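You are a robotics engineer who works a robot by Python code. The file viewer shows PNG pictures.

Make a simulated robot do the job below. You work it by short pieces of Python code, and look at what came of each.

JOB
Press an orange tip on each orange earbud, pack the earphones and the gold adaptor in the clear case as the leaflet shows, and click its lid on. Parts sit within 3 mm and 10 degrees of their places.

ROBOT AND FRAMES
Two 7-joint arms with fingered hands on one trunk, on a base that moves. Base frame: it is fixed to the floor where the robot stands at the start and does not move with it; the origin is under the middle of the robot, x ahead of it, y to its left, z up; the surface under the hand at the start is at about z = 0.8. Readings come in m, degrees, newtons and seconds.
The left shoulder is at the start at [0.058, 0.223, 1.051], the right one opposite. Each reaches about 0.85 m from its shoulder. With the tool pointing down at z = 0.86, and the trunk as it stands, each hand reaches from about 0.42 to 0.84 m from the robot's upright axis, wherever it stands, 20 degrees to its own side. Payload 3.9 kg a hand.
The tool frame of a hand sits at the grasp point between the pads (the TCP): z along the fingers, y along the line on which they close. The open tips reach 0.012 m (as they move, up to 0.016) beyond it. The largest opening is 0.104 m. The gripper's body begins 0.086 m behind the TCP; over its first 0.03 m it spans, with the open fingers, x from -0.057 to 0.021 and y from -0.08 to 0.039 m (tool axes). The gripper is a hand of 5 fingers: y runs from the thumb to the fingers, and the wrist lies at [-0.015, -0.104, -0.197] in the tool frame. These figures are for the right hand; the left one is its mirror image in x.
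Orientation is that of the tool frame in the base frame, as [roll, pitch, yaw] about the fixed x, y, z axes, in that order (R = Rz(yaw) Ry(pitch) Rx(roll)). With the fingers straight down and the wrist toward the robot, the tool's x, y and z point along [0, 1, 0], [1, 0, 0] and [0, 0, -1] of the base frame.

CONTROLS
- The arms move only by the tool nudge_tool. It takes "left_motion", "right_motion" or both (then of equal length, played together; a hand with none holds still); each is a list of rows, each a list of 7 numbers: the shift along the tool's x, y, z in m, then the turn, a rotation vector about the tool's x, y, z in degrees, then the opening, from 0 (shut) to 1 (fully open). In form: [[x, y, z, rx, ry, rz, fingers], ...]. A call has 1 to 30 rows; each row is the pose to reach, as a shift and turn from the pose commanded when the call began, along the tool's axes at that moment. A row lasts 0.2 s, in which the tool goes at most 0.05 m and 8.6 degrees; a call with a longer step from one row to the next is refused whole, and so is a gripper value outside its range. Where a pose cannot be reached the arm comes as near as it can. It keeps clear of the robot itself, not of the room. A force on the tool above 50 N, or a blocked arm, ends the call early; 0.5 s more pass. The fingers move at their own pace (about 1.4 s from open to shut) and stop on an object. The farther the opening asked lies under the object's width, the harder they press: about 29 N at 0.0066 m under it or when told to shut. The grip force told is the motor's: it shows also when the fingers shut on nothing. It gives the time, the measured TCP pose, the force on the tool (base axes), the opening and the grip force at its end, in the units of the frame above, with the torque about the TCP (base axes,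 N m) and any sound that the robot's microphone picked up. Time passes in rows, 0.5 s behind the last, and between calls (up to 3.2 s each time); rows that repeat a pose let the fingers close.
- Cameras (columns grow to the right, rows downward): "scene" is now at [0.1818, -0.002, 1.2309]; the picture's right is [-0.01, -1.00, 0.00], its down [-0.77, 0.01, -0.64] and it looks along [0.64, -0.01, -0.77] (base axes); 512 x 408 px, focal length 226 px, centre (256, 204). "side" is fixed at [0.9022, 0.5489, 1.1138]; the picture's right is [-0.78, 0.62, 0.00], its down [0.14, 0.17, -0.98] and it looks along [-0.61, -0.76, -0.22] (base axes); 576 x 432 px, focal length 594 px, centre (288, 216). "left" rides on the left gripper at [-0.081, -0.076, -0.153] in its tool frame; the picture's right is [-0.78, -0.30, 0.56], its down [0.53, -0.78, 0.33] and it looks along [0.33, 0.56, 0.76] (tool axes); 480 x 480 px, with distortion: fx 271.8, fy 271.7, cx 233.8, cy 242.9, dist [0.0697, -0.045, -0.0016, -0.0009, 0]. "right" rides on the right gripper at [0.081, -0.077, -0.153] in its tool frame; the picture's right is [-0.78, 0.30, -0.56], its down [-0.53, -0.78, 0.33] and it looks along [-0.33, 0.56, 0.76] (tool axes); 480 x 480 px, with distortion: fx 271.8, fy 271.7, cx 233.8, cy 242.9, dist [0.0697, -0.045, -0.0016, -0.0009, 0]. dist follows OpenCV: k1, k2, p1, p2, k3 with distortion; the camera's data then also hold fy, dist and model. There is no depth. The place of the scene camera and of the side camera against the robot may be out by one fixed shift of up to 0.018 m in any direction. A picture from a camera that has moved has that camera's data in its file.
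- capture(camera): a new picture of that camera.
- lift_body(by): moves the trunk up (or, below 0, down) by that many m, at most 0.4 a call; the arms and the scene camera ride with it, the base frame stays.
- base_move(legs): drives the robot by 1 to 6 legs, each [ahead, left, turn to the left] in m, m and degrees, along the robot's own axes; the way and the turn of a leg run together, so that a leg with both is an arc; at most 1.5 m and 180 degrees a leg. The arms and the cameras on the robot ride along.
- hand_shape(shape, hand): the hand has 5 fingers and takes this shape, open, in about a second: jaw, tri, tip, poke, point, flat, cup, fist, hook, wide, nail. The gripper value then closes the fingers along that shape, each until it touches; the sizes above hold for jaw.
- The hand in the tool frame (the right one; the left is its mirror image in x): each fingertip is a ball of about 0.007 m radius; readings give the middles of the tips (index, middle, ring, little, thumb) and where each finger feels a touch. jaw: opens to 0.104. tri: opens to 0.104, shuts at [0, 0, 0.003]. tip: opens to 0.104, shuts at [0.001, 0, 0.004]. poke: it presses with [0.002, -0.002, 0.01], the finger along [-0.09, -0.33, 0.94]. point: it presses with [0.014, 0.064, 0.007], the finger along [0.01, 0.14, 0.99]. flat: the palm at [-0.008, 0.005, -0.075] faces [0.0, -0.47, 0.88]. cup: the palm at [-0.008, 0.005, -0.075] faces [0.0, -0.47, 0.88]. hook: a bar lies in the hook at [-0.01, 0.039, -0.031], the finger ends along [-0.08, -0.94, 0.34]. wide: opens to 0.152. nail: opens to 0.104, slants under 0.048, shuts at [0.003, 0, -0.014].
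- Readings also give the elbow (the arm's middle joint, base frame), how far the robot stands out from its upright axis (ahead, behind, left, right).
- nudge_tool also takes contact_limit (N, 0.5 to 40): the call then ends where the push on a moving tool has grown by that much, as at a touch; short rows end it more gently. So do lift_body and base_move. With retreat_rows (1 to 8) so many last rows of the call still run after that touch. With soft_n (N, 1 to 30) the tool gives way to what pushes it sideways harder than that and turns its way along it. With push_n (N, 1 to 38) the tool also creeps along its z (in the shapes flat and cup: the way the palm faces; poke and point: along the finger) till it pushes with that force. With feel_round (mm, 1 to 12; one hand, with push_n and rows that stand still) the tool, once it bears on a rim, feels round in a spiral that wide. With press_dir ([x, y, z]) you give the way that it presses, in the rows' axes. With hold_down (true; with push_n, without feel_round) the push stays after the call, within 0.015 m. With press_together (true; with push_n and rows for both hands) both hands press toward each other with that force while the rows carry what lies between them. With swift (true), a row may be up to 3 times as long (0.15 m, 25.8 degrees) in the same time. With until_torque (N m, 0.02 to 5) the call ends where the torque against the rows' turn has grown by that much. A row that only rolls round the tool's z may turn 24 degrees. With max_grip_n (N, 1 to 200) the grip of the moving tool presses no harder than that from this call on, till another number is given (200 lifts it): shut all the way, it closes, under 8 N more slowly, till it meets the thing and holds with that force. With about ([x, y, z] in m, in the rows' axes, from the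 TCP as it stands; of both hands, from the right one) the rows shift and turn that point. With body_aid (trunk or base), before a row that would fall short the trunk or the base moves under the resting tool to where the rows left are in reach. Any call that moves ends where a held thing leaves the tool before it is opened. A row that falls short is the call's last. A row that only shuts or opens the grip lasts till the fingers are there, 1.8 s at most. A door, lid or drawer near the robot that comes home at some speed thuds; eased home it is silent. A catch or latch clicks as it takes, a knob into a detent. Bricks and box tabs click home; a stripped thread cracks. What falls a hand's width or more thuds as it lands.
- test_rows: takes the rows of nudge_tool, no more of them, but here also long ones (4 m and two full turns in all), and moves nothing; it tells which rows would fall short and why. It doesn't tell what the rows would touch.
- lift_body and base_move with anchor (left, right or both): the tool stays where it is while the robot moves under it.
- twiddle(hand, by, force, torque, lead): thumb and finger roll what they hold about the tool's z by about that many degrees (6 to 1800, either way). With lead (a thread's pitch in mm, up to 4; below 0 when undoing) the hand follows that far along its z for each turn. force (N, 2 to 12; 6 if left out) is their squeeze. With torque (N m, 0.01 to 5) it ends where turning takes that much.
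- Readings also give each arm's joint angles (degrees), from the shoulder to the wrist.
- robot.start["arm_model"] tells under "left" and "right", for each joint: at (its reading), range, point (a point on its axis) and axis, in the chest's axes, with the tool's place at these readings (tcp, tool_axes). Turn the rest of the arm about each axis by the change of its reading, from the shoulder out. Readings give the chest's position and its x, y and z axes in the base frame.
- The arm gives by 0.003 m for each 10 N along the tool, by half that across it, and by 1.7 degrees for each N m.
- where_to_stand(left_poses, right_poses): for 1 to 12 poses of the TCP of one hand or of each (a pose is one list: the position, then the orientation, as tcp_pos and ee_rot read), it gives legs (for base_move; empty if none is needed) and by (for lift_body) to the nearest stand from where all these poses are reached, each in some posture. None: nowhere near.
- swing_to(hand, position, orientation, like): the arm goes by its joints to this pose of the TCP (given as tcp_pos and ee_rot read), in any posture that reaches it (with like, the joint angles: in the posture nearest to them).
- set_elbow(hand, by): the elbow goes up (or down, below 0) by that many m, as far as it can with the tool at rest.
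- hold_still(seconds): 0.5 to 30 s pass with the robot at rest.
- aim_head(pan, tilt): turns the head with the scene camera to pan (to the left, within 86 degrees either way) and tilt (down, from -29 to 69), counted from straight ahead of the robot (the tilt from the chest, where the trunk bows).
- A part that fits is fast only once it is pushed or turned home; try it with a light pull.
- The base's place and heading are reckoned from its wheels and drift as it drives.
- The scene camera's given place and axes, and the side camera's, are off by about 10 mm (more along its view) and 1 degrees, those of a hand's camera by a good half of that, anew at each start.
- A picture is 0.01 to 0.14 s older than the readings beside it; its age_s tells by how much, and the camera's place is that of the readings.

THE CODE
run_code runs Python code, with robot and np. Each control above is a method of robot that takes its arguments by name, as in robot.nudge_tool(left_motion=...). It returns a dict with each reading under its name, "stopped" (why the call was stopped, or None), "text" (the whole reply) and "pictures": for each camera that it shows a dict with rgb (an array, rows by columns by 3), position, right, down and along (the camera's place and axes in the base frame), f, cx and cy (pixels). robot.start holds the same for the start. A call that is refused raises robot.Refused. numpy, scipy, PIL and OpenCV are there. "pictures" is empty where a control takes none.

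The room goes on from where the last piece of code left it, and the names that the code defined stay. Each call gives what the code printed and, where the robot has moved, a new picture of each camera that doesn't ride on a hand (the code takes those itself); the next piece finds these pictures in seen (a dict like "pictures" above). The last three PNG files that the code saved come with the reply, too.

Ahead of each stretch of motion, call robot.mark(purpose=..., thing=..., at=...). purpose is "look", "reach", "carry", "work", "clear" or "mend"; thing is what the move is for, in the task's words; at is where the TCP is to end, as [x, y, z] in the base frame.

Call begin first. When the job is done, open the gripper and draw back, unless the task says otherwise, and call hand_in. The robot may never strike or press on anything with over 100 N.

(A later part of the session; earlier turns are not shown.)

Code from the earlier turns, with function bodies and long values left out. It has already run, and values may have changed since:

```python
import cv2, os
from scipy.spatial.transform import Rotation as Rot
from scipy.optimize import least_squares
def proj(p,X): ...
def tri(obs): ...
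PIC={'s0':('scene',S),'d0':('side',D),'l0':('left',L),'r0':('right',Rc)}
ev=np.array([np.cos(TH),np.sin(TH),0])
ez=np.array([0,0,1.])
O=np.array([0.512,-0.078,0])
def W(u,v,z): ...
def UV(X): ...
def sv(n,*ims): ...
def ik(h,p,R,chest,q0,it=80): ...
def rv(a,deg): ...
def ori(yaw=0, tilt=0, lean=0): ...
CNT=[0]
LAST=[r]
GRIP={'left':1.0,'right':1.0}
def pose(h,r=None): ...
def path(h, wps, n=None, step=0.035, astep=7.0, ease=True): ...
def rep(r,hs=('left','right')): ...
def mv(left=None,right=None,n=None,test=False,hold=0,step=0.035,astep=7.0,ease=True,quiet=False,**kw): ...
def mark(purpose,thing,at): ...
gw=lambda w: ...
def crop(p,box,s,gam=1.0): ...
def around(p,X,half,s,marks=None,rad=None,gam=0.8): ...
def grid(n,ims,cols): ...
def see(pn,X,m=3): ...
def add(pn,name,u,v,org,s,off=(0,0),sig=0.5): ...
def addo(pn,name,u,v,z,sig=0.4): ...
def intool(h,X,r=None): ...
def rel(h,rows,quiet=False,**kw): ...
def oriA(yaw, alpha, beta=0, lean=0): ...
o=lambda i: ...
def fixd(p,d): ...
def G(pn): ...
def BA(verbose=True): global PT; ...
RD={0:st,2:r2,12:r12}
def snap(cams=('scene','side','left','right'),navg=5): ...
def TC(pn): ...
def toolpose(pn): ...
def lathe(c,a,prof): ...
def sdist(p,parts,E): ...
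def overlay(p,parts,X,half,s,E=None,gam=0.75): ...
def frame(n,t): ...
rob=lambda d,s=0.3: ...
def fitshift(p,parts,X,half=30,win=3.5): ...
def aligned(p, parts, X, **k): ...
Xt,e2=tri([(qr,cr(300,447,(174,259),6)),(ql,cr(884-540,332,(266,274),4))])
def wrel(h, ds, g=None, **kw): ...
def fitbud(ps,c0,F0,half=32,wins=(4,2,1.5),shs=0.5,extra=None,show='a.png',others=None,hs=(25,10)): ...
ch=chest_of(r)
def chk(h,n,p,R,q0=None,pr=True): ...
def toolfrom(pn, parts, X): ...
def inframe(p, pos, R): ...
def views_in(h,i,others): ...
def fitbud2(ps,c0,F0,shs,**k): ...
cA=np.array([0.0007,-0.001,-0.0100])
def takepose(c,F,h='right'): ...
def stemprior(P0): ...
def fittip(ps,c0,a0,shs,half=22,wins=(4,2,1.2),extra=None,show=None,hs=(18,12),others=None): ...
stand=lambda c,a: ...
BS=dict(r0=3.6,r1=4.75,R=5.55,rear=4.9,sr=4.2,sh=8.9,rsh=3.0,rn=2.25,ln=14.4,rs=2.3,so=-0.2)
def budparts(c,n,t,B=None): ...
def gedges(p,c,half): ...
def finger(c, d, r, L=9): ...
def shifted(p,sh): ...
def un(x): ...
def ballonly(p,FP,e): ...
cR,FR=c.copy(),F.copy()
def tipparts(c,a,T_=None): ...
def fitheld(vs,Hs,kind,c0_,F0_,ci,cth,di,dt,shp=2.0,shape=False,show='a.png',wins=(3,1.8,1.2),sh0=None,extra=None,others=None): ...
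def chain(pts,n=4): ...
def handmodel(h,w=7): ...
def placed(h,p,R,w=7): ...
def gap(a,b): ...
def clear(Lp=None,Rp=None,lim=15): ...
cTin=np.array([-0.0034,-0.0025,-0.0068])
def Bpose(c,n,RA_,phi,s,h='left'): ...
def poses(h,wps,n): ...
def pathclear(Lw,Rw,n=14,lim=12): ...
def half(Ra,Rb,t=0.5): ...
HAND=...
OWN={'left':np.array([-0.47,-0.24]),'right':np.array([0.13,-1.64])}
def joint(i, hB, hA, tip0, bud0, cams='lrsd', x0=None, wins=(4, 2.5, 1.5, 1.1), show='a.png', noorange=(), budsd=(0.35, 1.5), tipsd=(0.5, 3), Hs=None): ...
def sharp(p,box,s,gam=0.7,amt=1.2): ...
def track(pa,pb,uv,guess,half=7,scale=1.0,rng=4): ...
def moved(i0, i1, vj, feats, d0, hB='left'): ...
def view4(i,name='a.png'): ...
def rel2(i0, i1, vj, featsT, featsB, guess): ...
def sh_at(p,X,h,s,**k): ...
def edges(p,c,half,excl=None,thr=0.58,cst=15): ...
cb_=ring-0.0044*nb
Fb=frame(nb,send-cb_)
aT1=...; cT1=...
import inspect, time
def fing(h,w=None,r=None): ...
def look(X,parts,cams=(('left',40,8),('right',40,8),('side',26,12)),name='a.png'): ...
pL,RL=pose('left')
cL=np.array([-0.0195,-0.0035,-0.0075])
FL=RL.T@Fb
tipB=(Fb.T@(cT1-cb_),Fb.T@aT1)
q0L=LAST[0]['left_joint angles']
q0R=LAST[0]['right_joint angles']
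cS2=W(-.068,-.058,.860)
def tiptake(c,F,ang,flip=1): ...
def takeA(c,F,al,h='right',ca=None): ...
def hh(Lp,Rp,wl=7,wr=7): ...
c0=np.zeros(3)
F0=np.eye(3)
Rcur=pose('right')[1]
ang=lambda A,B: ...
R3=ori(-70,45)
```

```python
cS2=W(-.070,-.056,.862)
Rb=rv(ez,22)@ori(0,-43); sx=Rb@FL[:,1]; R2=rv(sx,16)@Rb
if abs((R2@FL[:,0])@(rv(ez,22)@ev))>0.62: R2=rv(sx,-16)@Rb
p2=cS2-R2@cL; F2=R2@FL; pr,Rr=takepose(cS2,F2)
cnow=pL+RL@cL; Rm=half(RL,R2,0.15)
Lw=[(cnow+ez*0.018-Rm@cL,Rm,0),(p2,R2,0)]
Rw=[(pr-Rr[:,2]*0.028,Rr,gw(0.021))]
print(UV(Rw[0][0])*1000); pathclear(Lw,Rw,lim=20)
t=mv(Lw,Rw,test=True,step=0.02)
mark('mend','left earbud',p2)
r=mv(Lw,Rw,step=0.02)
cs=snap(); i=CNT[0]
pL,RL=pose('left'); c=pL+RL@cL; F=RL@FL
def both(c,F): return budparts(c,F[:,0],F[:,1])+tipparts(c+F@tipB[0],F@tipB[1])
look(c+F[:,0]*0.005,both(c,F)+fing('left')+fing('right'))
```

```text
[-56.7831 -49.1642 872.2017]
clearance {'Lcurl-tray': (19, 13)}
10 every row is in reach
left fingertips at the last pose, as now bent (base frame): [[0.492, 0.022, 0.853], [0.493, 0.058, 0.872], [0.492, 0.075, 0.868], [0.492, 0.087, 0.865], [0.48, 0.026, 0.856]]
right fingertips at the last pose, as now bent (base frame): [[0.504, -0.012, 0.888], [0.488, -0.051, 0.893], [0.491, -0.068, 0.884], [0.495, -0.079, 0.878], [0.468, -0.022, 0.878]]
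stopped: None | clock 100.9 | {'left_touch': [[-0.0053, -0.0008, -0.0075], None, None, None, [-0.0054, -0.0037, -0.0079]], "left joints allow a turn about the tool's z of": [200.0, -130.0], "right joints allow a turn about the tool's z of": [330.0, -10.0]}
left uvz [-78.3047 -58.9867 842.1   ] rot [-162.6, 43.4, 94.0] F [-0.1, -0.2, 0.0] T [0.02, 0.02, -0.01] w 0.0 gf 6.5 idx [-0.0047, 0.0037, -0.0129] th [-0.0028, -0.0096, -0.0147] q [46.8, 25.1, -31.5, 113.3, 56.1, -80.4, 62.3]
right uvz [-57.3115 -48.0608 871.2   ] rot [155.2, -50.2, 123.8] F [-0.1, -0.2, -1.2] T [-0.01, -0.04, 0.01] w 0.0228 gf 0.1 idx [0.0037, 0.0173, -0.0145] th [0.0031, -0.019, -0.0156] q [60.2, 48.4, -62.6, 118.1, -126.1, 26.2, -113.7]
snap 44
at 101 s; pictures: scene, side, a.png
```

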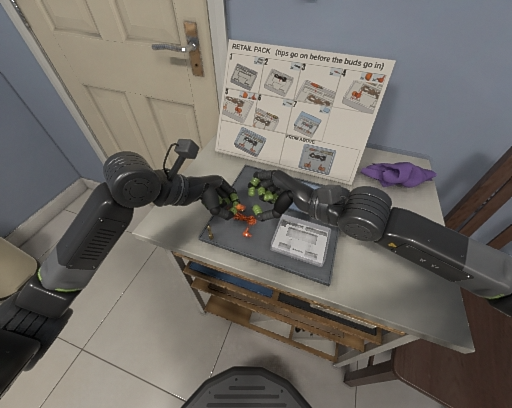

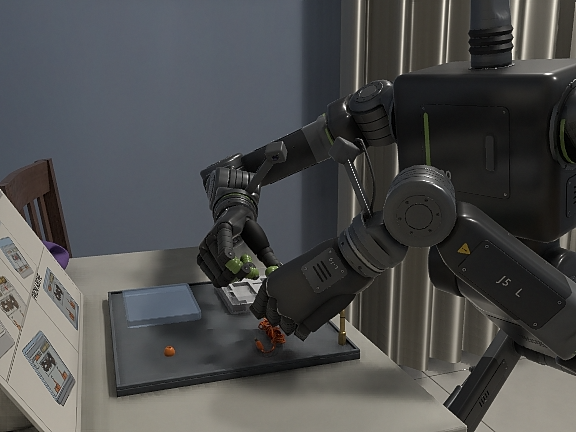

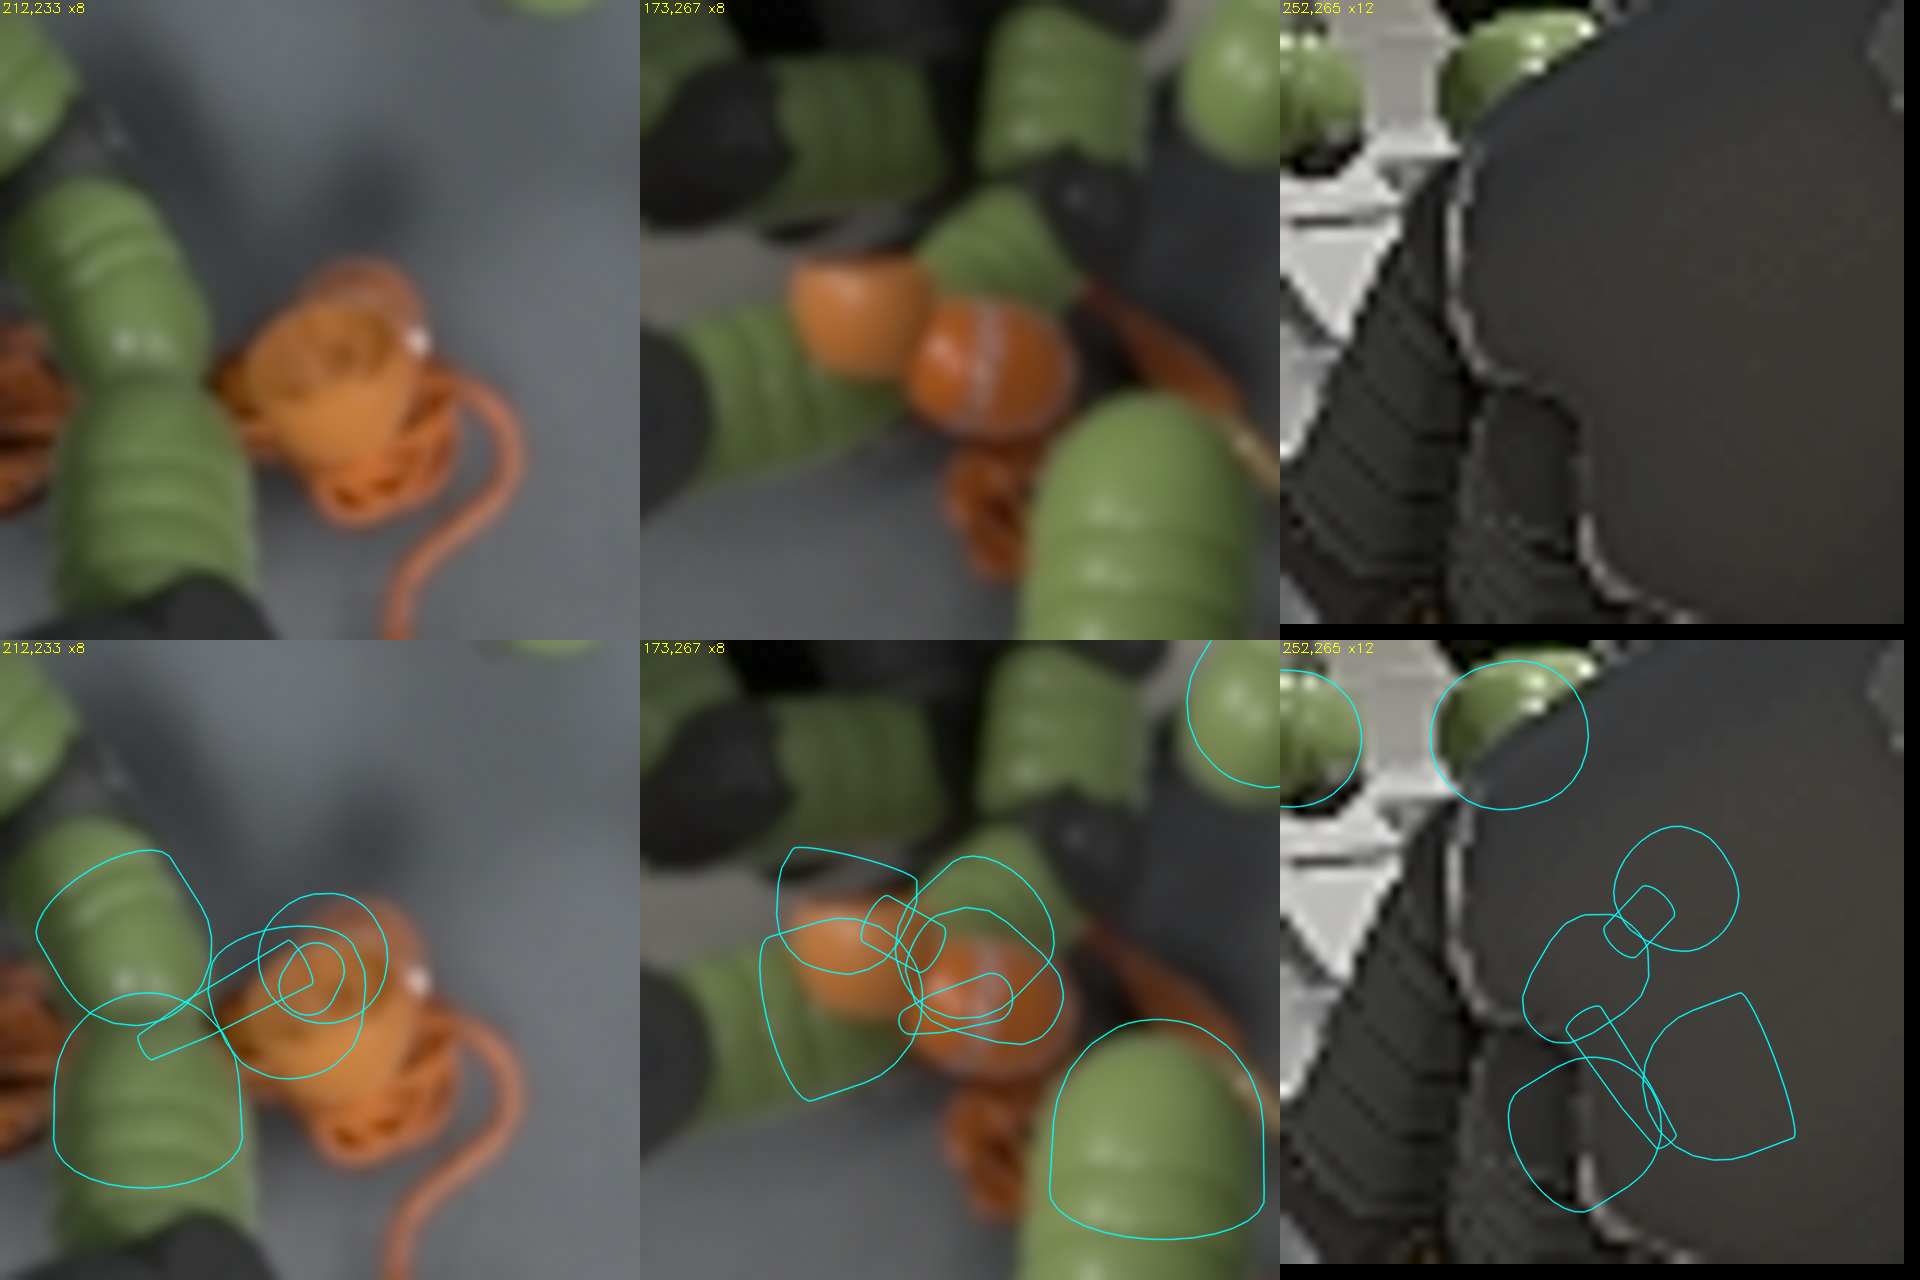

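```python
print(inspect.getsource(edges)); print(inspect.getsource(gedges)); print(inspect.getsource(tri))
def joint2(i,hA,objs,cams='lrs',wins=(4,2.5,1.5,1.1),show='a.png',Hs=None,mask=None,fsd=0.7,extra=None,T0=None,fingers='AB',shsd=None,zoom=None):
    # all in the tool frame of hA; objs: list of [partsfun(c,F), c, F, sd_mm, sd_deg]
    hB='left' if hA=='right' else 'right'
    pA,RA_=toolpose(hA[0]+str(i)); pB,RB_=toolpose(hB[0]+str(i)); t0=(pB-pA)@RA_; Rr=RA_.T@RB_
    T={h:np.array(RD[i][h+'_fingertips'])[[0,4]] for h in (hA,hB)}
    if T0: T.update(T0)
    base={c:(shifted(TC(c+str(i)),OWN[{'l':'left','r':'right'}[c]]) if c in 'lr' else inframe(G(c+str(i)),pA,RA_)) for c in cams}
    n=len(cams); m=len(objs); o0=15; s0=o0+6*m
    def un(x):
        t=t0+x[:3]/1000
        fa=[finger(T[hA][0]+x[3:6]/1000,HAND[hA]['di'],6.8,5),finger(T[hA][1]+x[6:9]/1000,HAND[hA]['dt'],7.6,5)]
        fb=[t+X@Rr.T for X in (finger(T[hB][0]+x[9:12]/1000,HAND[hB]['di'],6.8,5),finger(T[hB][1]+x[12:15]/1000,HAND[hB]['dt'],7.6,5))]
        ob=[(o[1]+x[o0+6*k:o0+6*k+3]/1000,Rot.from_rotvec(np.radians(x[o0+6*k+3:o0+6*k+6])).as_matrix()@o[2]) for k,o in enumerate(objs)]
        vs={}
        for k,c in enumerate(cams):
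            p=base[c]
            if c==hB[0]: p=dict(p,position=t+Rr@p['position'],right=Rr@p['right'],down=Rr@p['down'],along=Rr@p['along'])
            vs[c]=shifted(p,x[s0+2*k:s0+2*k+2])
        return vs,(fa if 'A' in fingers else [])+(fb if 'B' in fingers else []),[o[0](*cf) for o,cf in zip(objs,ob)],ob,t
    x=np.zeros(s0+2*n); vs,FP,OP,ob,t=un(x); mid=np.mean([o[0] for o in ob],0); Hs=Hs or {'l':55,'r':55,'s':26,'d':32}
    GE={c:gedges(vs[c],proj(vs[c],mid)[0],Hs[c]) for c in cams}; OE={c:edges(vs[c],proj(vs[c],mid)[0],Hs[c]) for c in cams}
    if mask:
        for c,fm in mask.items(): OE[c]=OE[c][fm(OE[c])]
    for w in wins:
        vs,FP,OP,ob,t=un(x); sel={}; allO=sum(OP,[])
        for c in cams:
            p=vs[c]; ww=w*(1 if c in 'lr' else 0.6); e=GE[c]; dd=np.array([sdist(p,[X],e) for X in FP]); j=np.abs(dd).argmin(0); k=np.abs(dd).min(0)<ww
            for mm,X in enumerate(FP):
                a=proj(p,X[6*28:7*28].mean(0))[0]; b=proj(p,X[7*28:].mean(0))[0]; L_=np.linalg.norm(b-a); k&=(j!=mm)|((e-a)@(b-a)/L_<L_)
            k&=(sdist(p,allO,e)>1.0)&(np.sort(dd,0)[0]>-ww)
            e2=OE[c]; d2=np.array([sdist(p,X,e2) for X in OP]); j2=d2.argmin(0); k2=(np.abs(d2.min(0))<ww)
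            dep=lambda X:((X.mean(0)-p['position'])@p['along'])
            for X in FP:
                for mm in range(m):
                    if dep(X)<dep(OP[mm][0])+0.003: k2&=(j2!=mm)|(sdist(p,[X],e2)>1.0)
            sel[c]=([e[k&(j==mm)] for mm in range(len(FP))],[e2[k2&(j2==mm)] for mm in range(m)])
        def f(x):
            vs,FP,OP,ob,t=un(x); res=[]
            for k,c in enumerate(cams):
                p=vs[c]; wt=1 if c in 'lr' else 0.7
                for X,e in zip(FP,sel[c][0]):
                    if len(e): res.append(0.3*wt*rob(sdist(p,[X],e),0.15*w+0.1))
                for X,e in zip(OP,sel[c][1]):
                    if len(e): res.append(0.5*wt*rob(sdist(p,X,e),0.15*w+0.1))
                res.append(x[s0+2*k:s0+2*k+2]/((shsd or {}).get(c,0.4 if c in 'lr' else 2.0)))
            res+=[x[:3]/2.0,x[3:15]/fsd]+[np.r_[x[o0+6*k:o0+6*k+3]/o[3],x[o0+6*k+3:o0+6*k+6]/o[4]] for k,o in enumerate(objs)]
            if extra: res.append(extra(ob,t,Rr))
            return np.concatenate(res)
        x=least_squares(f,x,max_nfev=12).x
    vs,FP,OP,ob,t=un(x)
    print('dt',np.round(x[:3],2),'A fingers',np.round(T[hA]*1000+x[3:9].reshape(2,3),1).tolist(),'B fingers',np.round(T[hB]*1000+x[9:15].reshape(2,3),1).tolist(),'shifts',np.round(x[s0:],1))
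    for c,F in ob: print('  in',hA,np.round(c*1000,1),np.round(F[:,0],3),np.round(F[:,1],2),'| in',hB,np.round((c-t)@Rr*1000,1),np.round(F[:,0]@Rr,3),np.round(F[:,1]@Rr,2))
    if show: grid(show,[overlay(vs[c],FP+sum(OP,[]),mid,int(Hs[c]*(zoom or 0.75)),int(640/(2*int(Hs[c]*(zoom or 0.75)))),np.vstack(sel[c][0]+sel[c][1]),gam=0.7) for c in cams],3 if n<4 else 2)
    return dict(ob=ob,t=t,R=Rr,vs=vs,x=x,FP=FP)
fB=lambda c,F: budparts(c,F[:,0],F[:,1]); fT=lambda c,F: tipparts(c,F[:,0])
pR,RR=pose('right')
Xt=tri([cs['left'],cs['right']],[(252.5,280.0),(200.0,305.9)]); Xb=tri([cs['left'],cs['right']],[(256.8,272.5),(216.0,312.5)])
print(Xt,Xb)
```

```text
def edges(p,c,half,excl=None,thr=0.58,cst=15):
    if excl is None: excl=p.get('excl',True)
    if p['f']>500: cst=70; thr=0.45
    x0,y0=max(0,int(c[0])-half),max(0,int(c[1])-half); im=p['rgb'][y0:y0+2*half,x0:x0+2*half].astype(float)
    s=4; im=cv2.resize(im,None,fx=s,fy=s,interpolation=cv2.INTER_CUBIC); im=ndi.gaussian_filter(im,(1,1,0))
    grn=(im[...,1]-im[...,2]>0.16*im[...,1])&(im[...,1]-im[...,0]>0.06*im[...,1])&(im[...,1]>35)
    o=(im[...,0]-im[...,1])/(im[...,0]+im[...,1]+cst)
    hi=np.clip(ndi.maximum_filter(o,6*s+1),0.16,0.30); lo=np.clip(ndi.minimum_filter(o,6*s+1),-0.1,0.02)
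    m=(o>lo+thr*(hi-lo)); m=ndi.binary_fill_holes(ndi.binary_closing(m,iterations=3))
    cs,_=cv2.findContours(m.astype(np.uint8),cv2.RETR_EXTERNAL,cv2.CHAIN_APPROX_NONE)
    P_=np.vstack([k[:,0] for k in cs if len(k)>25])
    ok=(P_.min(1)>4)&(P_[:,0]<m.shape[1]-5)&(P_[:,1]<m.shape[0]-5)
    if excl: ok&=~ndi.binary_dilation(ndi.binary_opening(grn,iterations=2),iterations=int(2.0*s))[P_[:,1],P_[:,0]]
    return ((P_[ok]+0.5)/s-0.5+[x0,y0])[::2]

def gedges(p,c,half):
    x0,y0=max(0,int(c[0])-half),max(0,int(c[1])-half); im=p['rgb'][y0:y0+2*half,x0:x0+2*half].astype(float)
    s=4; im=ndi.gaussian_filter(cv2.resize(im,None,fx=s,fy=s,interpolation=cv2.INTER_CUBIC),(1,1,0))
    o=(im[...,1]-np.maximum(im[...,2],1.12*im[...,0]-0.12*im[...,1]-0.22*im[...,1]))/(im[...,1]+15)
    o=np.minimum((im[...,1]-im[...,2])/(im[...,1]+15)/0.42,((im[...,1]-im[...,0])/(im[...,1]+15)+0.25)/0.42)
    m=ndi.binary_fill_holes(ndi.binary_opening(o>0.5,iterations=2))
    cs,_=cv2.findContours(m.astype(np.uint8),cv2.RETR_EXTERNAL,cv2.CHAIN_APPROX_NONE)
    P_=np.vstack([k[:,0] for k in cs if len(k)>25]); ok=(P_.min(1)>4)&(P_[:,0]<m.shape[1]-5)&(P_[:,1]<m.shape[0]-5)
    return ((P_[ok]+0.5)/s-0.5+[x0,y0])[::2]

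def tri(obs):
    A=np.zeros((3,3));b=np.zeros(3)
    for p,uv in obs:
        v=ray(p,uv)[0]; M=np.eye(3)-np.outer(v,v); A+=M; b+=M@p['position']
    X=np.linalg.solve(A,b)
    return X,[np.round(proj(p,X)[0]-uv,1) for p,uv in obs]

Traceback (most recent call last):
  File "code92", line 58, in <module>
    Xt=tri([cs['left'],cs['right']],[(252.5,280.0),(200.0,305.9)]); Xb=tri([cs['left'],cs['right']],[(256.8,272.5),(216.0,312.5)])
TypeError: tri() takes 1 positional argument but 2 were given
at 101 s; pictures: none, as the robot has not moved
```

```python
Xt,e1=tri([(cs['left'],(252.5,280.0)),(cs['right'],(200.0,305.9))]); Xb,e2=tri([(cs['left'],(256.8,272.5)),(cs['right'],(216.0,312.5))])
print(intool('left',Xt),e1,intool('left',Xb),e2)
n0=(Xt-Xb)/np.linalg.norm(Xt-Xb); print(RL.T@n0,np.linalg.norm(Xt-Xb))
c0=Xb-n0*0.002; Pp=pL+RL@np.array([-0.005,-0.0023,-0.0095]); F0=frame(n0,Pp-c0); print(RL.T@F0)
a0=F0@tipB[1]; ct0=Xt-a0*0.0038
toR=lambda X:(X-pR)@RR
def ex(ob,t,Rr):
    c,F=ob[0]; d=t+Rr@np.array([-0.005,-0.0023,-0.0095])-c; d=d-F[:,1]*(d@F[:,1]); return d/0.0007
mask={'l':lambda e:~((e[:,1]>288)&(e[:,0]>252))&(e[:,0]<265.5)&~((e[:,0]>263)&(e[:,1]>277))&(e[:,0]>243)&(e[:,1]<292),'r':lambda e:(e[:,1]<321.5)&(e[:,0]<228)}
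J=joint2(44,'right',[[fB,toR(c0),RR.T@F0,4,15],[fT,toR(ct0),RR.T@frame(a0,n0),4,20]],cams='lr',mask=mask,extra=ex,wins=(3,2,1.3,1.0))
```

```text
[-20.8659 -14.5162 -16.989 ] [array([0. , 0.4]), array([ 0.3, -0.3])] [-21.542   -6.6496  -7.4223] [array([0. , 0.7]), array([ 0.5, -0.5])]
[ 0.0545 -0.6342 -0.7713] 0.012404098921864145
[[ 0.0545  0.961   0.2712]
 [-0.6342  0.2431 -0.734 ]
 [-0.7713 -0.132   0.6227]]
dt [-1.19  0.94  0.45] A fingers [[2.9, 17.8, -14.5], [3.0, -19.1, -16.4]] B fingers [[-4.3, 4.0, -13.3], [-3.3, -9.7, -15.3]] shifts [ 0.1  0.2 -0.4  0.1]
  in right [ 2.7 -2.2 14.6] [ 0.912 -0.381  0.151] [-0.13  0.09  0.99] | in left [-22.3  -4.1  -7.8] [ 0.062 -0.846 -0.529] [ 0.99  0.13 -0.09]
  in right [16.3  0.6 19.8] [-0.595 -0.725  0.347] [ 0.79 -0.44  0.42] | in left [-19.1  -9.8 -21. ] [ 0.462 -0.247  0.852] [ 0.35 -0.83 -0.43]
at 101 s; pictures: a.png
```

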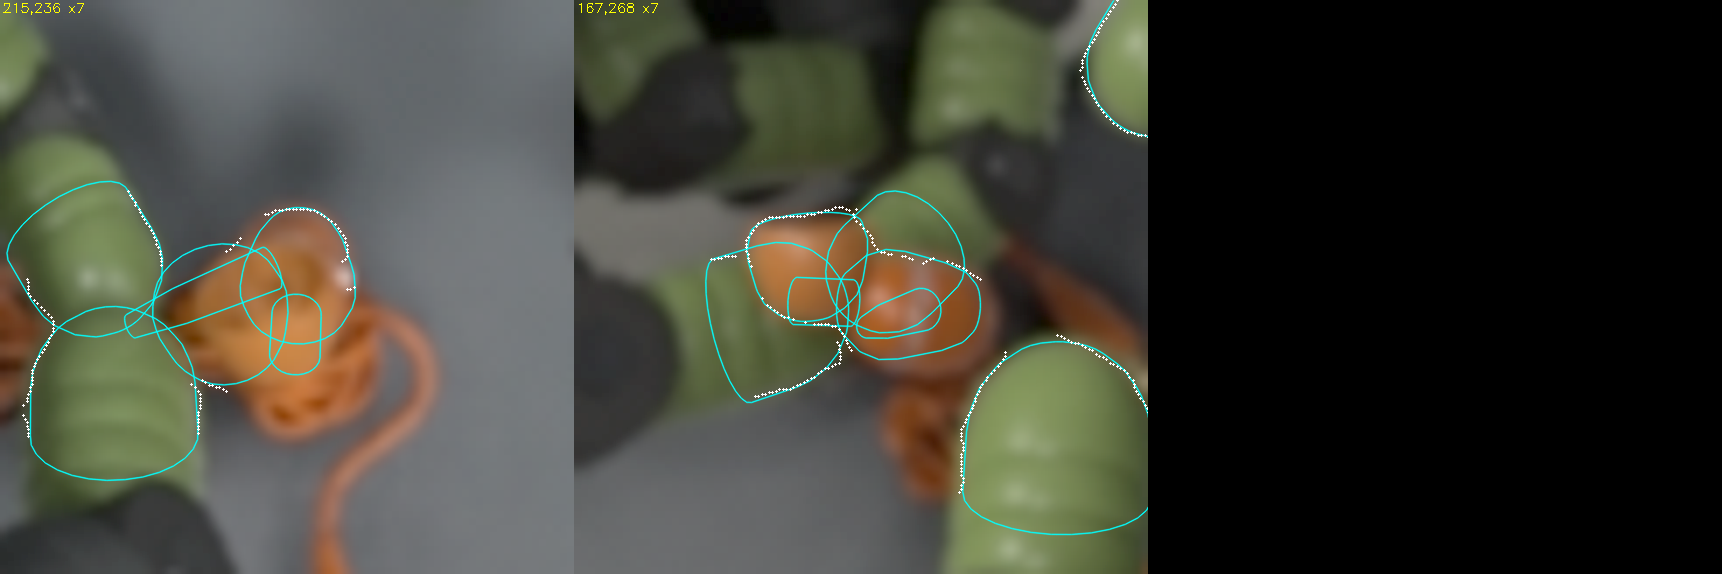

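```python
def big(pn,x0,y0,w=44,s=20,gam=0.75,step=5):
    im=cv2.resize(PIC[pn][1]['rgb'][y0:y0+w,x0:x0+w],None,fx=s,fy=s,interpolation=cv2.INTER_LANCZOS4).astype(float)
    im=(np.clip(im/255*1.15,0,1)**gam*255).astype(np.uint8)
    cv2.putText(im,'%s %d,%d x%d'%(pn,x0,y0,s),(2,14),0,0.5,(255,255,0),1); return im
sv('a.png',big('l44',232,256),big('r44',187,288))
```

```text
at 101 s; pictures: a.png
```

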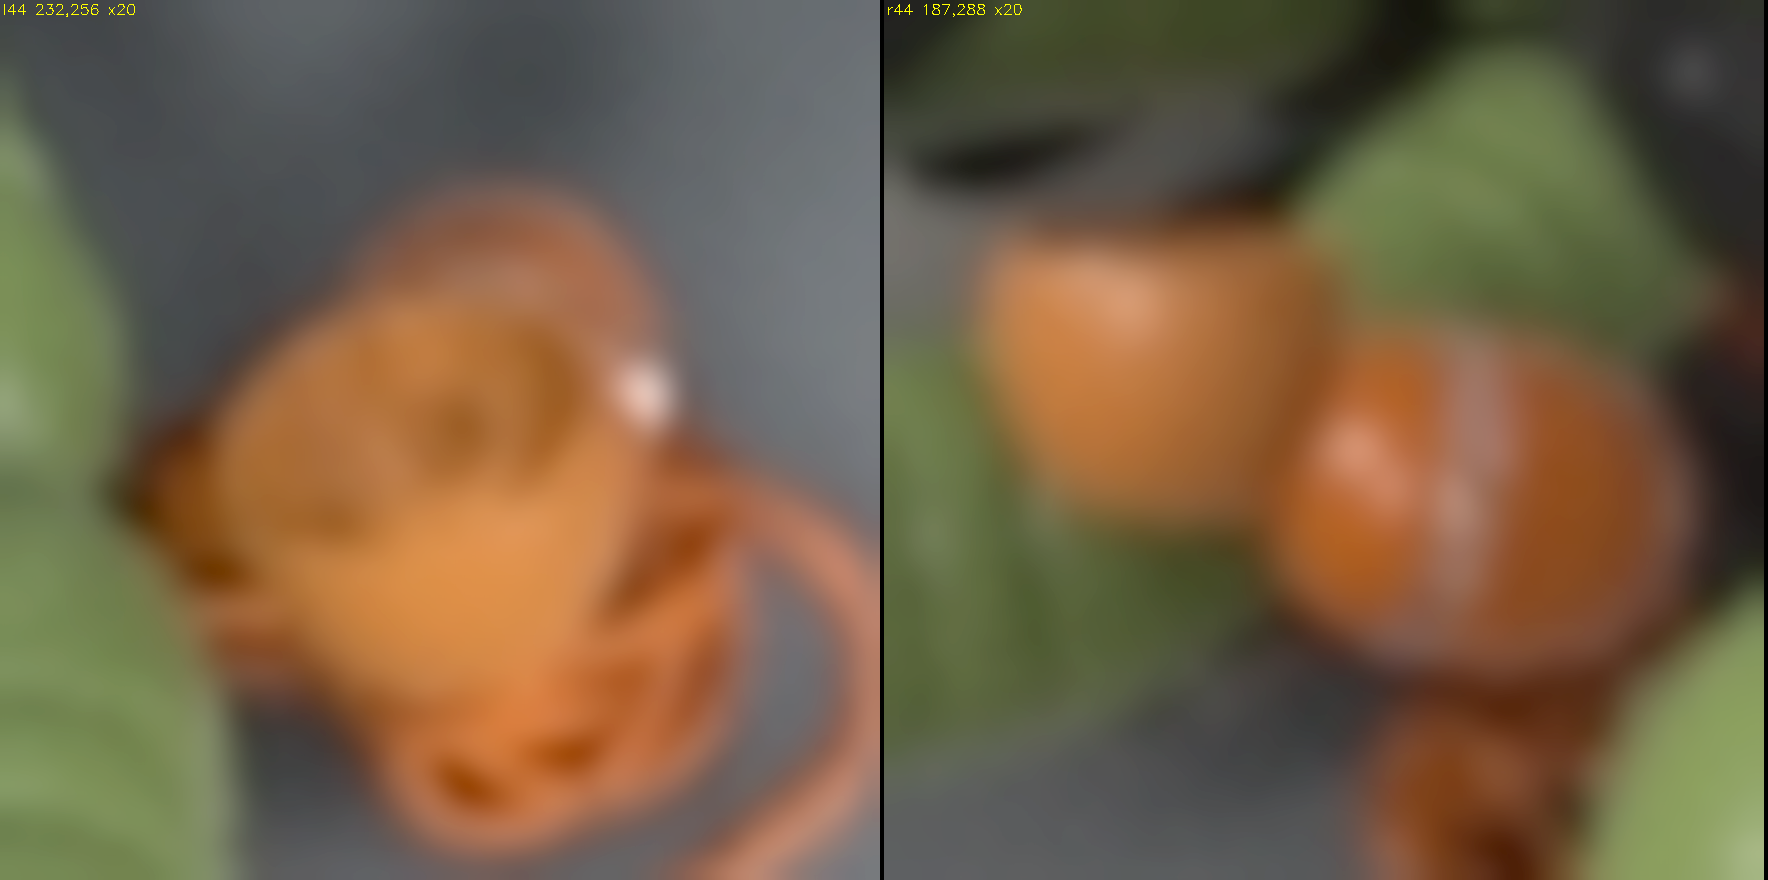

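```python
src=inspect.getsource(joint2)
src=src.replace("shsd=None,zoom=None):","shsd=None,zoom=None,manual=None,ring=None):")
src=src.replace("            sel[c]=([e[k&(j==mm)] for mm in range(len(FP))],[e2[k2&(j2==mm)] for mm in range(m)])\n","            sel[c]=([e[k&(j==mm)] for mm in range(len(FP))],[e2[k2&(j2==mm)] for mm in range(m)] if not(manual and c in manual) else [np.repeat(np.reshape(q,(-1,2)),3,0) for q in manual[c]])\n")
src=src.replace("            if extra: res","""            for c,q in (ring or {}).items():
                cc,FF=ob[0]; th=np.linspace(0,2*np.pi,240); X=cc+FF[:,0]*BS['sr']/1000+(np.outer(np.cos(th),FF[:,1])+np.outer(np.sin(th),FF[:,2]))*BS['R']/1000
                vis=((X-X.mean(0))@(X.mean(0)-vs[c]['position']))<0.0003; u=proj(vs[c],X[vis]); res.append(np.linalg.norm(q[:,None]-u[None],axis=2).min(1)*1.5)
            if extra: res""")
exec(src); SRC_J2=src
def px(pts,x0,y0,s=20,dx=0): return (np.array(pts,float)-[dx,0]+0.5)/s-0.5+[x0,y0]
man={'l':[px([(350,280),(400,215),(460,185),(520,180),(590,210),(640,270),(668,340),(672,400)],232,256),px([(215,440),(260,365),(330,305),(205,500),(240,580),(290,660),(350,705),(420,720),(500,700),(570,640),(620,540),(640,460)],232,256)],
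     'r':[px([(1380,335),(1460,320),(1540,330),(1620,370),(1680,440),(1698,510),(1680,600),(1600,660),(1500,675),(1400,665),(1320,630),(1270,550)],187,288,dx=884),px([(990,250),(975,310),(995,410),(1030,485),(1090,520),(1170,535),(1240,535),(1050,220),(1150,215),(1270,205),(1330,260)],187,288,dx=884)]}
rg={'r':px([(1475,340),(1480,420),(1462,510),(1440,600),(1410,650)],187,288,dx=884),'l':px([(490,280),(640,390)],232,256)}
J=joint2(44,'right',[[fB,toR(c0),RR.T@F0,4,15],[fT,toR(ct0),RR.T@frame(a0,n0),4,20]],cams='lr',manual=man,ring=rg,extra=ex,wins=(4,3,2,1.3,1.0),zoom=0.6)
(c,F),(ct,Ft)=J['ob']; print('tip in bud',F.T@(ct-c)*1000,F.T@Ft[:,0])
```

```text
dt [-1.76  0.86  0.44] A fingers [[2.9, 17.7, -14.5], [3.0, -19.1, -16.4]] B fingers [[-4.3, 3.9, -13.2], [-3.3, -10.2, -15.8]] shifts [ 0.1  0.2 -0.4  0.1]
  in right [ 1.5 -1.8 14.7] [ 0.905 -0.405  0.127] [-0.11  0.08  0.99] | in left [-22.2  -3.3  -7.5] [ 0.04  -0.861 -0.507] [ 0.99  0.1  -0.09]
  in right [17.5 -1.2 15.9] [-0.548 -0.724  0.419] [ 0.83 -0.39  0.4 ] | in left [-23.  -12.2 -20.9] [ 0.527 -0.274  0.804] [ 0.32 -0.81 -0.49]
tip in bud [14.4333 -0.3807 -7.1051] [-0.15    0.4189  0.8956]
at 101 s; pictures: a.png
```

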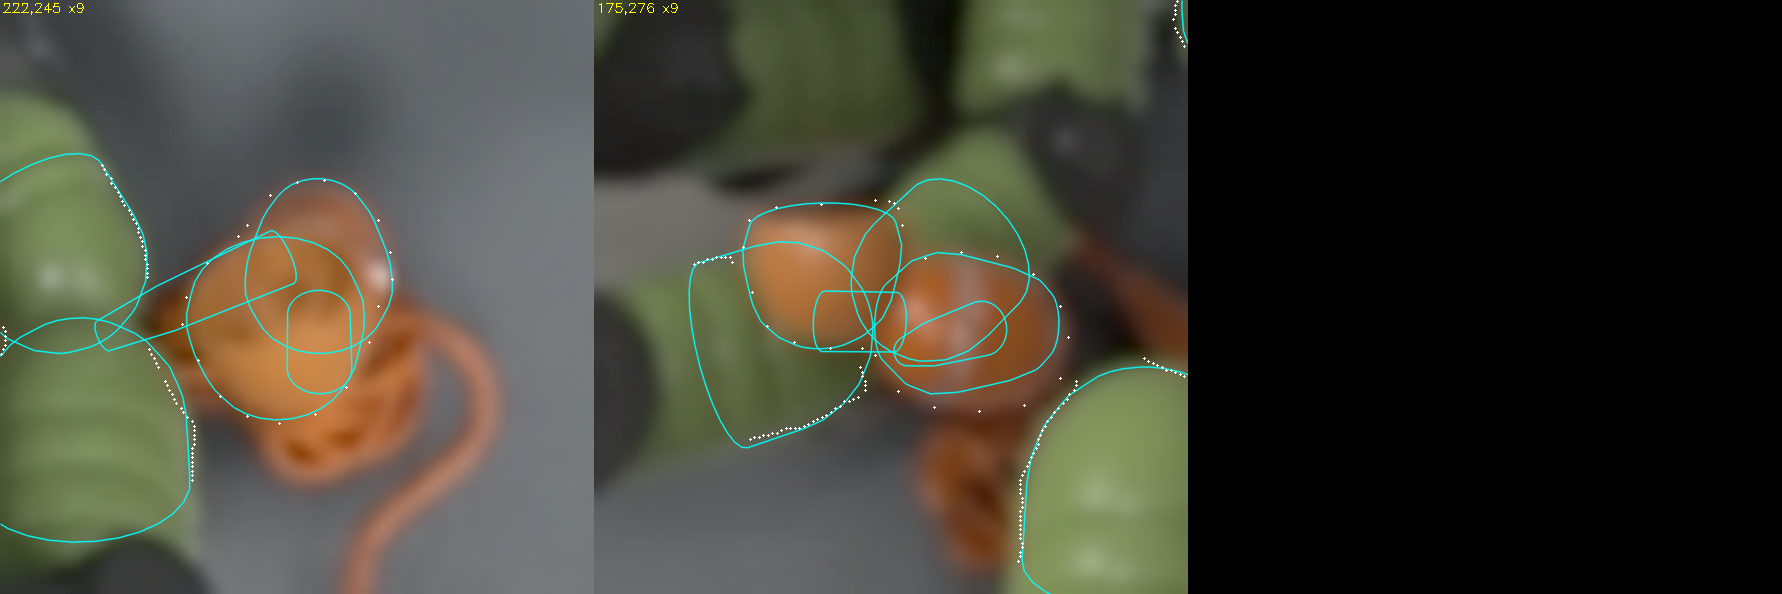

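```python
BS2=dict(BS); BS2.update(r0=4.2,r1=5.3,R=6.1,rear=5.3,rsh=3.6,sr=4.0)
fB2=lambda c,F: budparts(c,F[:,0],F[:,1],BS2)
J=joint2(44,'right',[[fB2,toR(c0),RR.T@F0,4,15],[fT,toR(ct0),RR.T@frame(a0,n0),4,20]],cams='lr',manual=man,ring=rg,extra=ex,wins=(6,4,3),zoom=0.6)
(c,F),(ct,Ft)=J['ob']; print('tip in bud',F.T@(ct-c)*1000,F.T@Ft[:,0])
```

```text
dt [-1.76  0.96  0.46] A fingers [[3.0, 17.8, -14.5], [3.1, -18.9, -16.5]] B fingers [[-4.4, 3.9, -13.2], [-3.0, -10.1, -15.6]] shifts [ 0.1  0.1 -0.3  0.1]
  in right [ 0.6 -2.5 15.6] [ 0.961 -0.258  0.104] [-0.08  0.12  0.99] | in left [-21.1  -3.4  -6.5] [ 0.001 -0.774 -0.634] [ 0.98  0.12 -0.14]
  in right [17.4 -1.3 15.8] [-0.563 -0.685  0.462] [ 0.82 -0.4   0.41] | in left [-23.1 -12.3 -20.7] [ 0.57  -0.235  0.788] [ 0.33 -0.81 -0.48]
tip in bud [15.8251 -0.909  -5.5963] [-0.3159  0.4181  0.8517]
at 101 s; pictures: a.png
```

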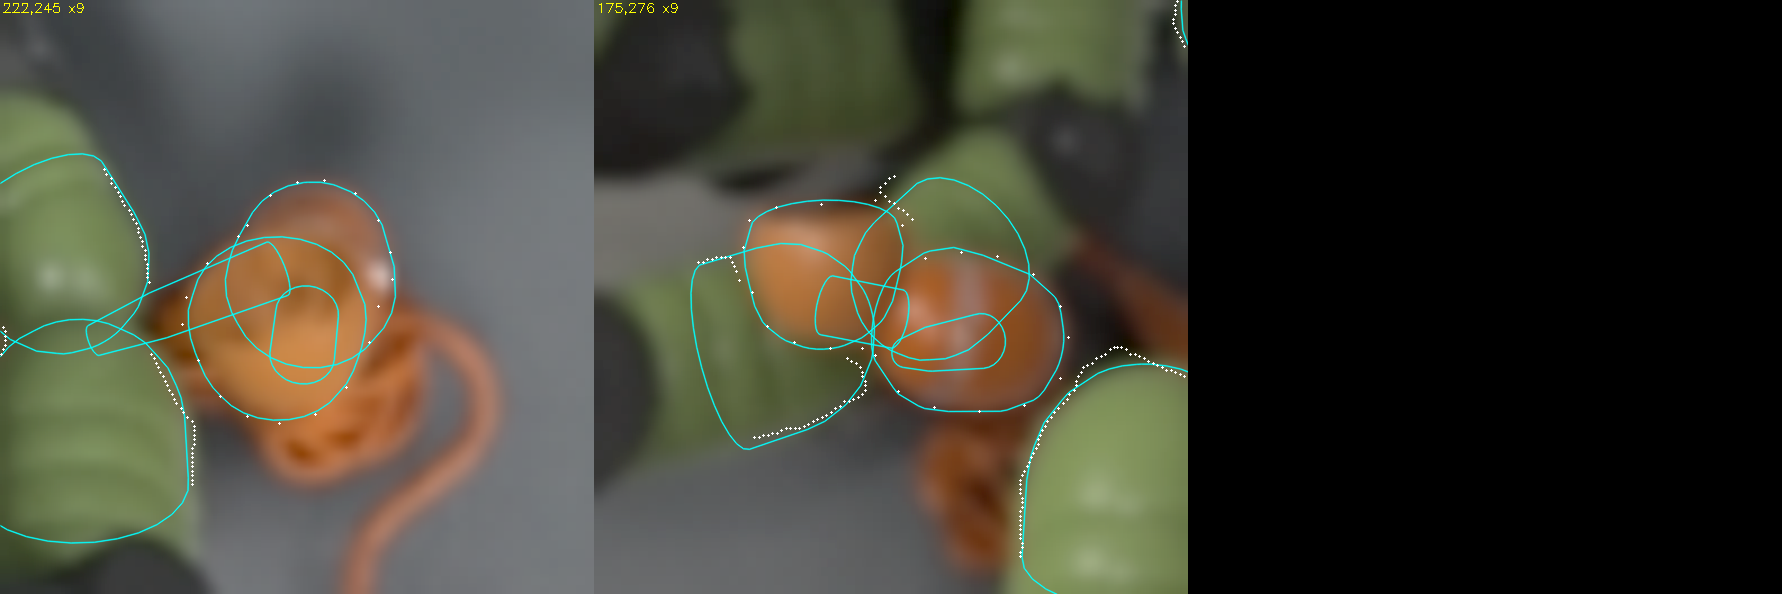

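```python
tipB=(F.T@(ct-c),F.T@Ft[:,0])
pR,RR=pose('right'); cW=pR+RR@c; FW=RR@F
pr,Rr=takepose(cW,FW); print(hh(pose('left'),(pr,Rr),0,22))
Rw=[(pr-Rr[:,2]*0.014,Rr,GRIP['right']),(pr,Rr,gw(0.018))]
mark('mend','left earbud',pr)
r=mv(right=Rw,step=0.012,contact_limit=2.0)
cs=snap(); i=CNT[0]
sv('a.png',big('l%d'%i,215,235,80,11),big('r%d'%i,185,262,80,11))
J=joint2(i,'right',[[fB2,cA,np.array([[1,0,0],[0,0,1],[0,-1,0.]]).T,0.01,0.01],[fT,cA+np.array([[1,0,0],[0,0,1],[0,-1,0.]]).T@tipB[0],np.array([[1,0,0],[0,0,1],[0,-1,0.]]).T@frame(tipB[1],np.array([1,0,0.])),0.01,0.01]],cams='lrs',wins=(3,2,1.5),zoom=0.7,show='b.png')
```

```text
[(np.float64(12.6), 'Lindex-Rindex'), (np.float64(15.4), 'Lthumb-Rindex'), (np.float64(15.5), 'Lthumb-Rthumb')]
stopped: None | clock 103.1 | {'left_touch': [[-0.0047, -0.0004, -0.0087], None, None, None, [-0.0058, -0.0035, -0.0083]], "right joints allow a turn about the tool's z of": [350.0, -120.0]}
right uvz [-75.8144 -57.9388 856.6   ] rot [139.0, -37.4, 137.7] F [-0.1, 0.1, 0.2] T [-0.01, -0.01, -0.01] w 0.0173 gf 0.0 idx [0.0032, 0.0169, -0.0126] th [0.0033, -0.0157, -0.0154] q [52.5, 44.3, -60.4, 117.5, -143.1, 19.3, -120.1]
snap 45
dt [-1.46  0.92  0.7 ] A fingers [[2.9, 16.0, -13.1], [3.5, -15.4, -15.9]] B fingers [[-4.3, 3.8, -13.0], [-2.9, -9.8, -15.1]] shifts [ 0.1 -0.  -0.9  0.2 -0.3 -0.1]
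  in right [  0.7  -1.  -10. ] [ 1. -0.  0.] [-0.  0.  1.] | in left [-21.7  -4.3  -6.2] [ 0.002 -0.773 -0.634] [ 0.98  0.12 -0.14]
  in right [ 16.5   4.6 -10.9] [-0.316 -0.852  0.418] [ 0.95 -0.28  0.14] | in left [-23.6 -13.2 -20.4] [ 0.57  -0.236  0.787] [ 0.19 -0.89 -0.41]
at 103 s; pictures: scene, side, a.png, b.png
```

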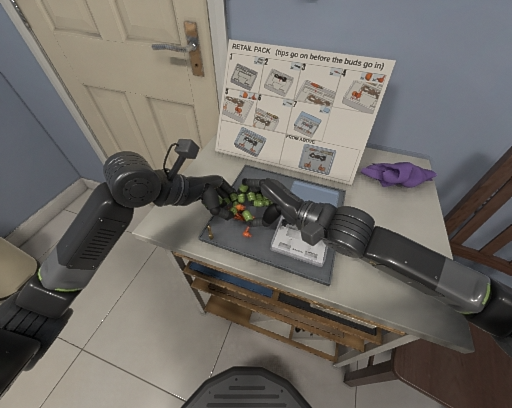

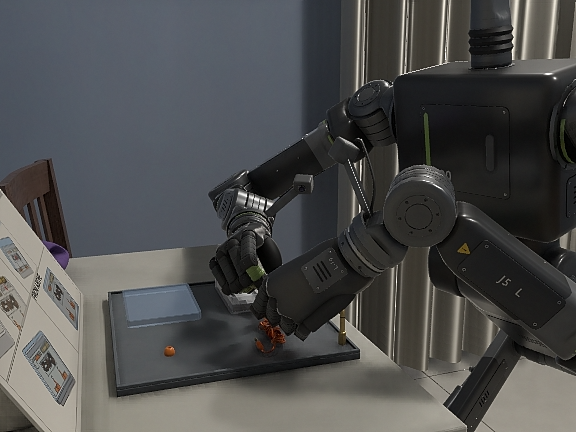

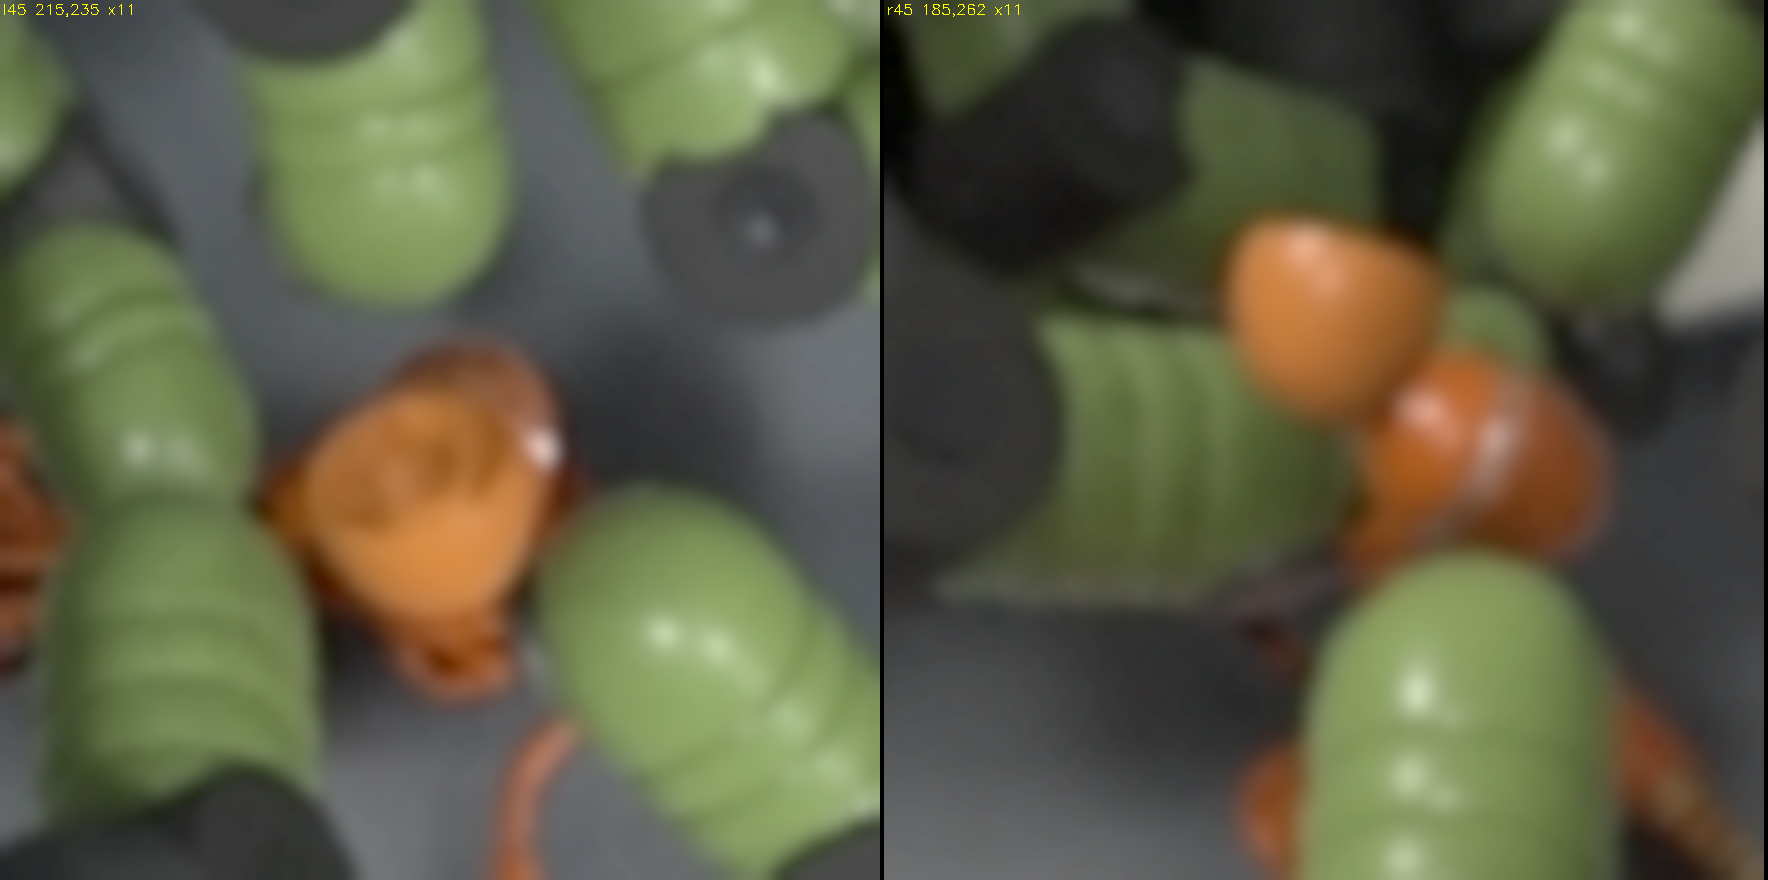

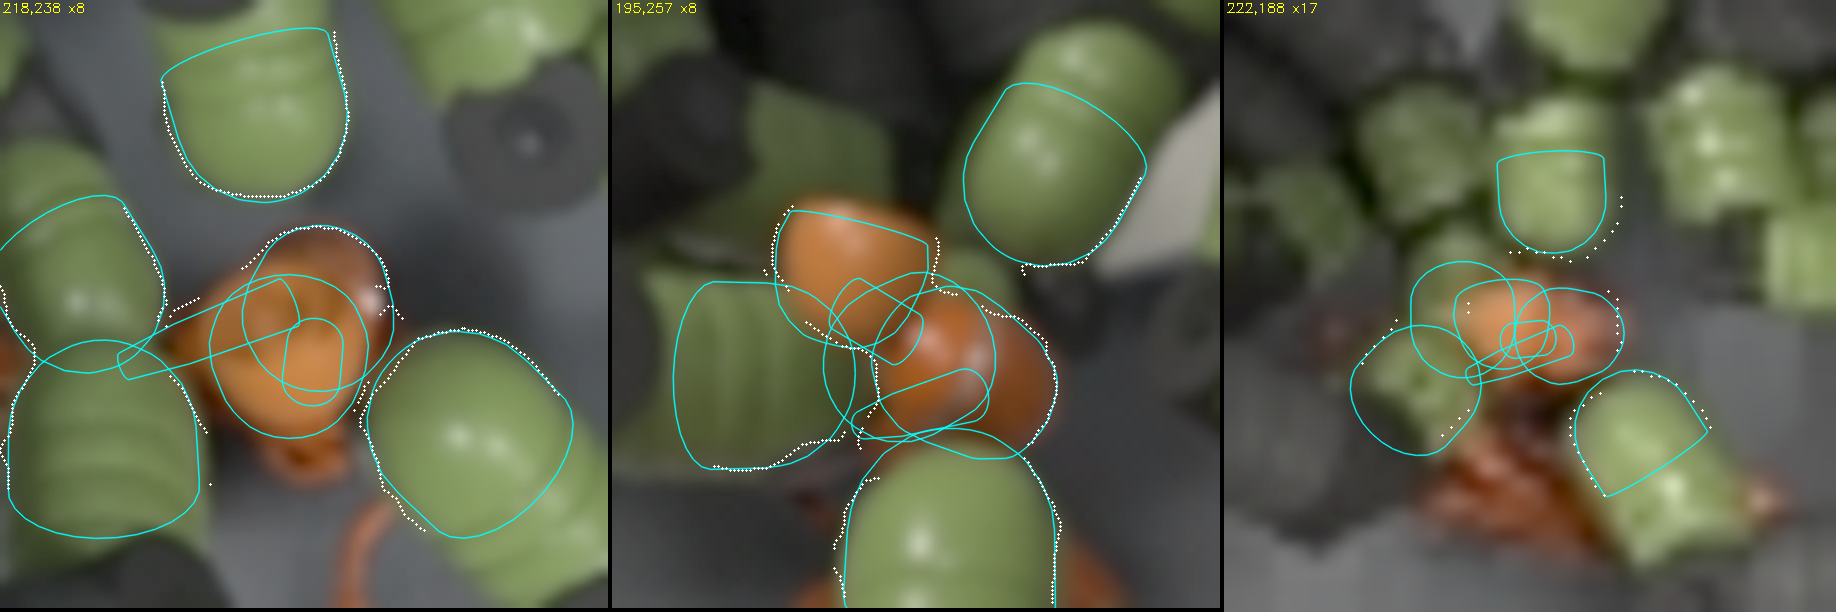

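```python
r=rel('right',[[0,0,0,0,0,0,0]]*2,max_grip_n=7)
cs=snap(); i=CNT[0]
sv('a.png',big('l%d'%i,215,235,80,11),big('r%d'%i,185,262,80,11))
```

```text
stopped: None | clock 104.6 | {'left_mean force': [-0.38, -0.03, -0.13], 'left_touch': [[-0.0048, -0.0007, -0.0086], None, None, None, [-0.0063, -0.0041, -0.0084]], 'right_mean force': [0.22, -0.05, 0.17], 'right_touch': [[0.0005, 0.0041, -0.0099], None, None, None, [0.0021, -0.0071, -0.0109]], "right joints allow a turn about the tool's z of": [350.0, -120.0]}
right uvz [-75.0578 -56.2632 857.1   ] rot [139.0, -37.4, 137.7] F [0.3, -0.8, 0.0] T [0.01, -0.01, 0.0] w 0.0063 gf 6.6 idx [0.005, 0.0088, -0.0143] th [0.0035, -0.0129, -0.0147] q [52.7, 44.3, -60.5, 117.4, -142.9, 19.1, -120.2]
snap 46
at 105 s; pictures: scene, side, a.png
```

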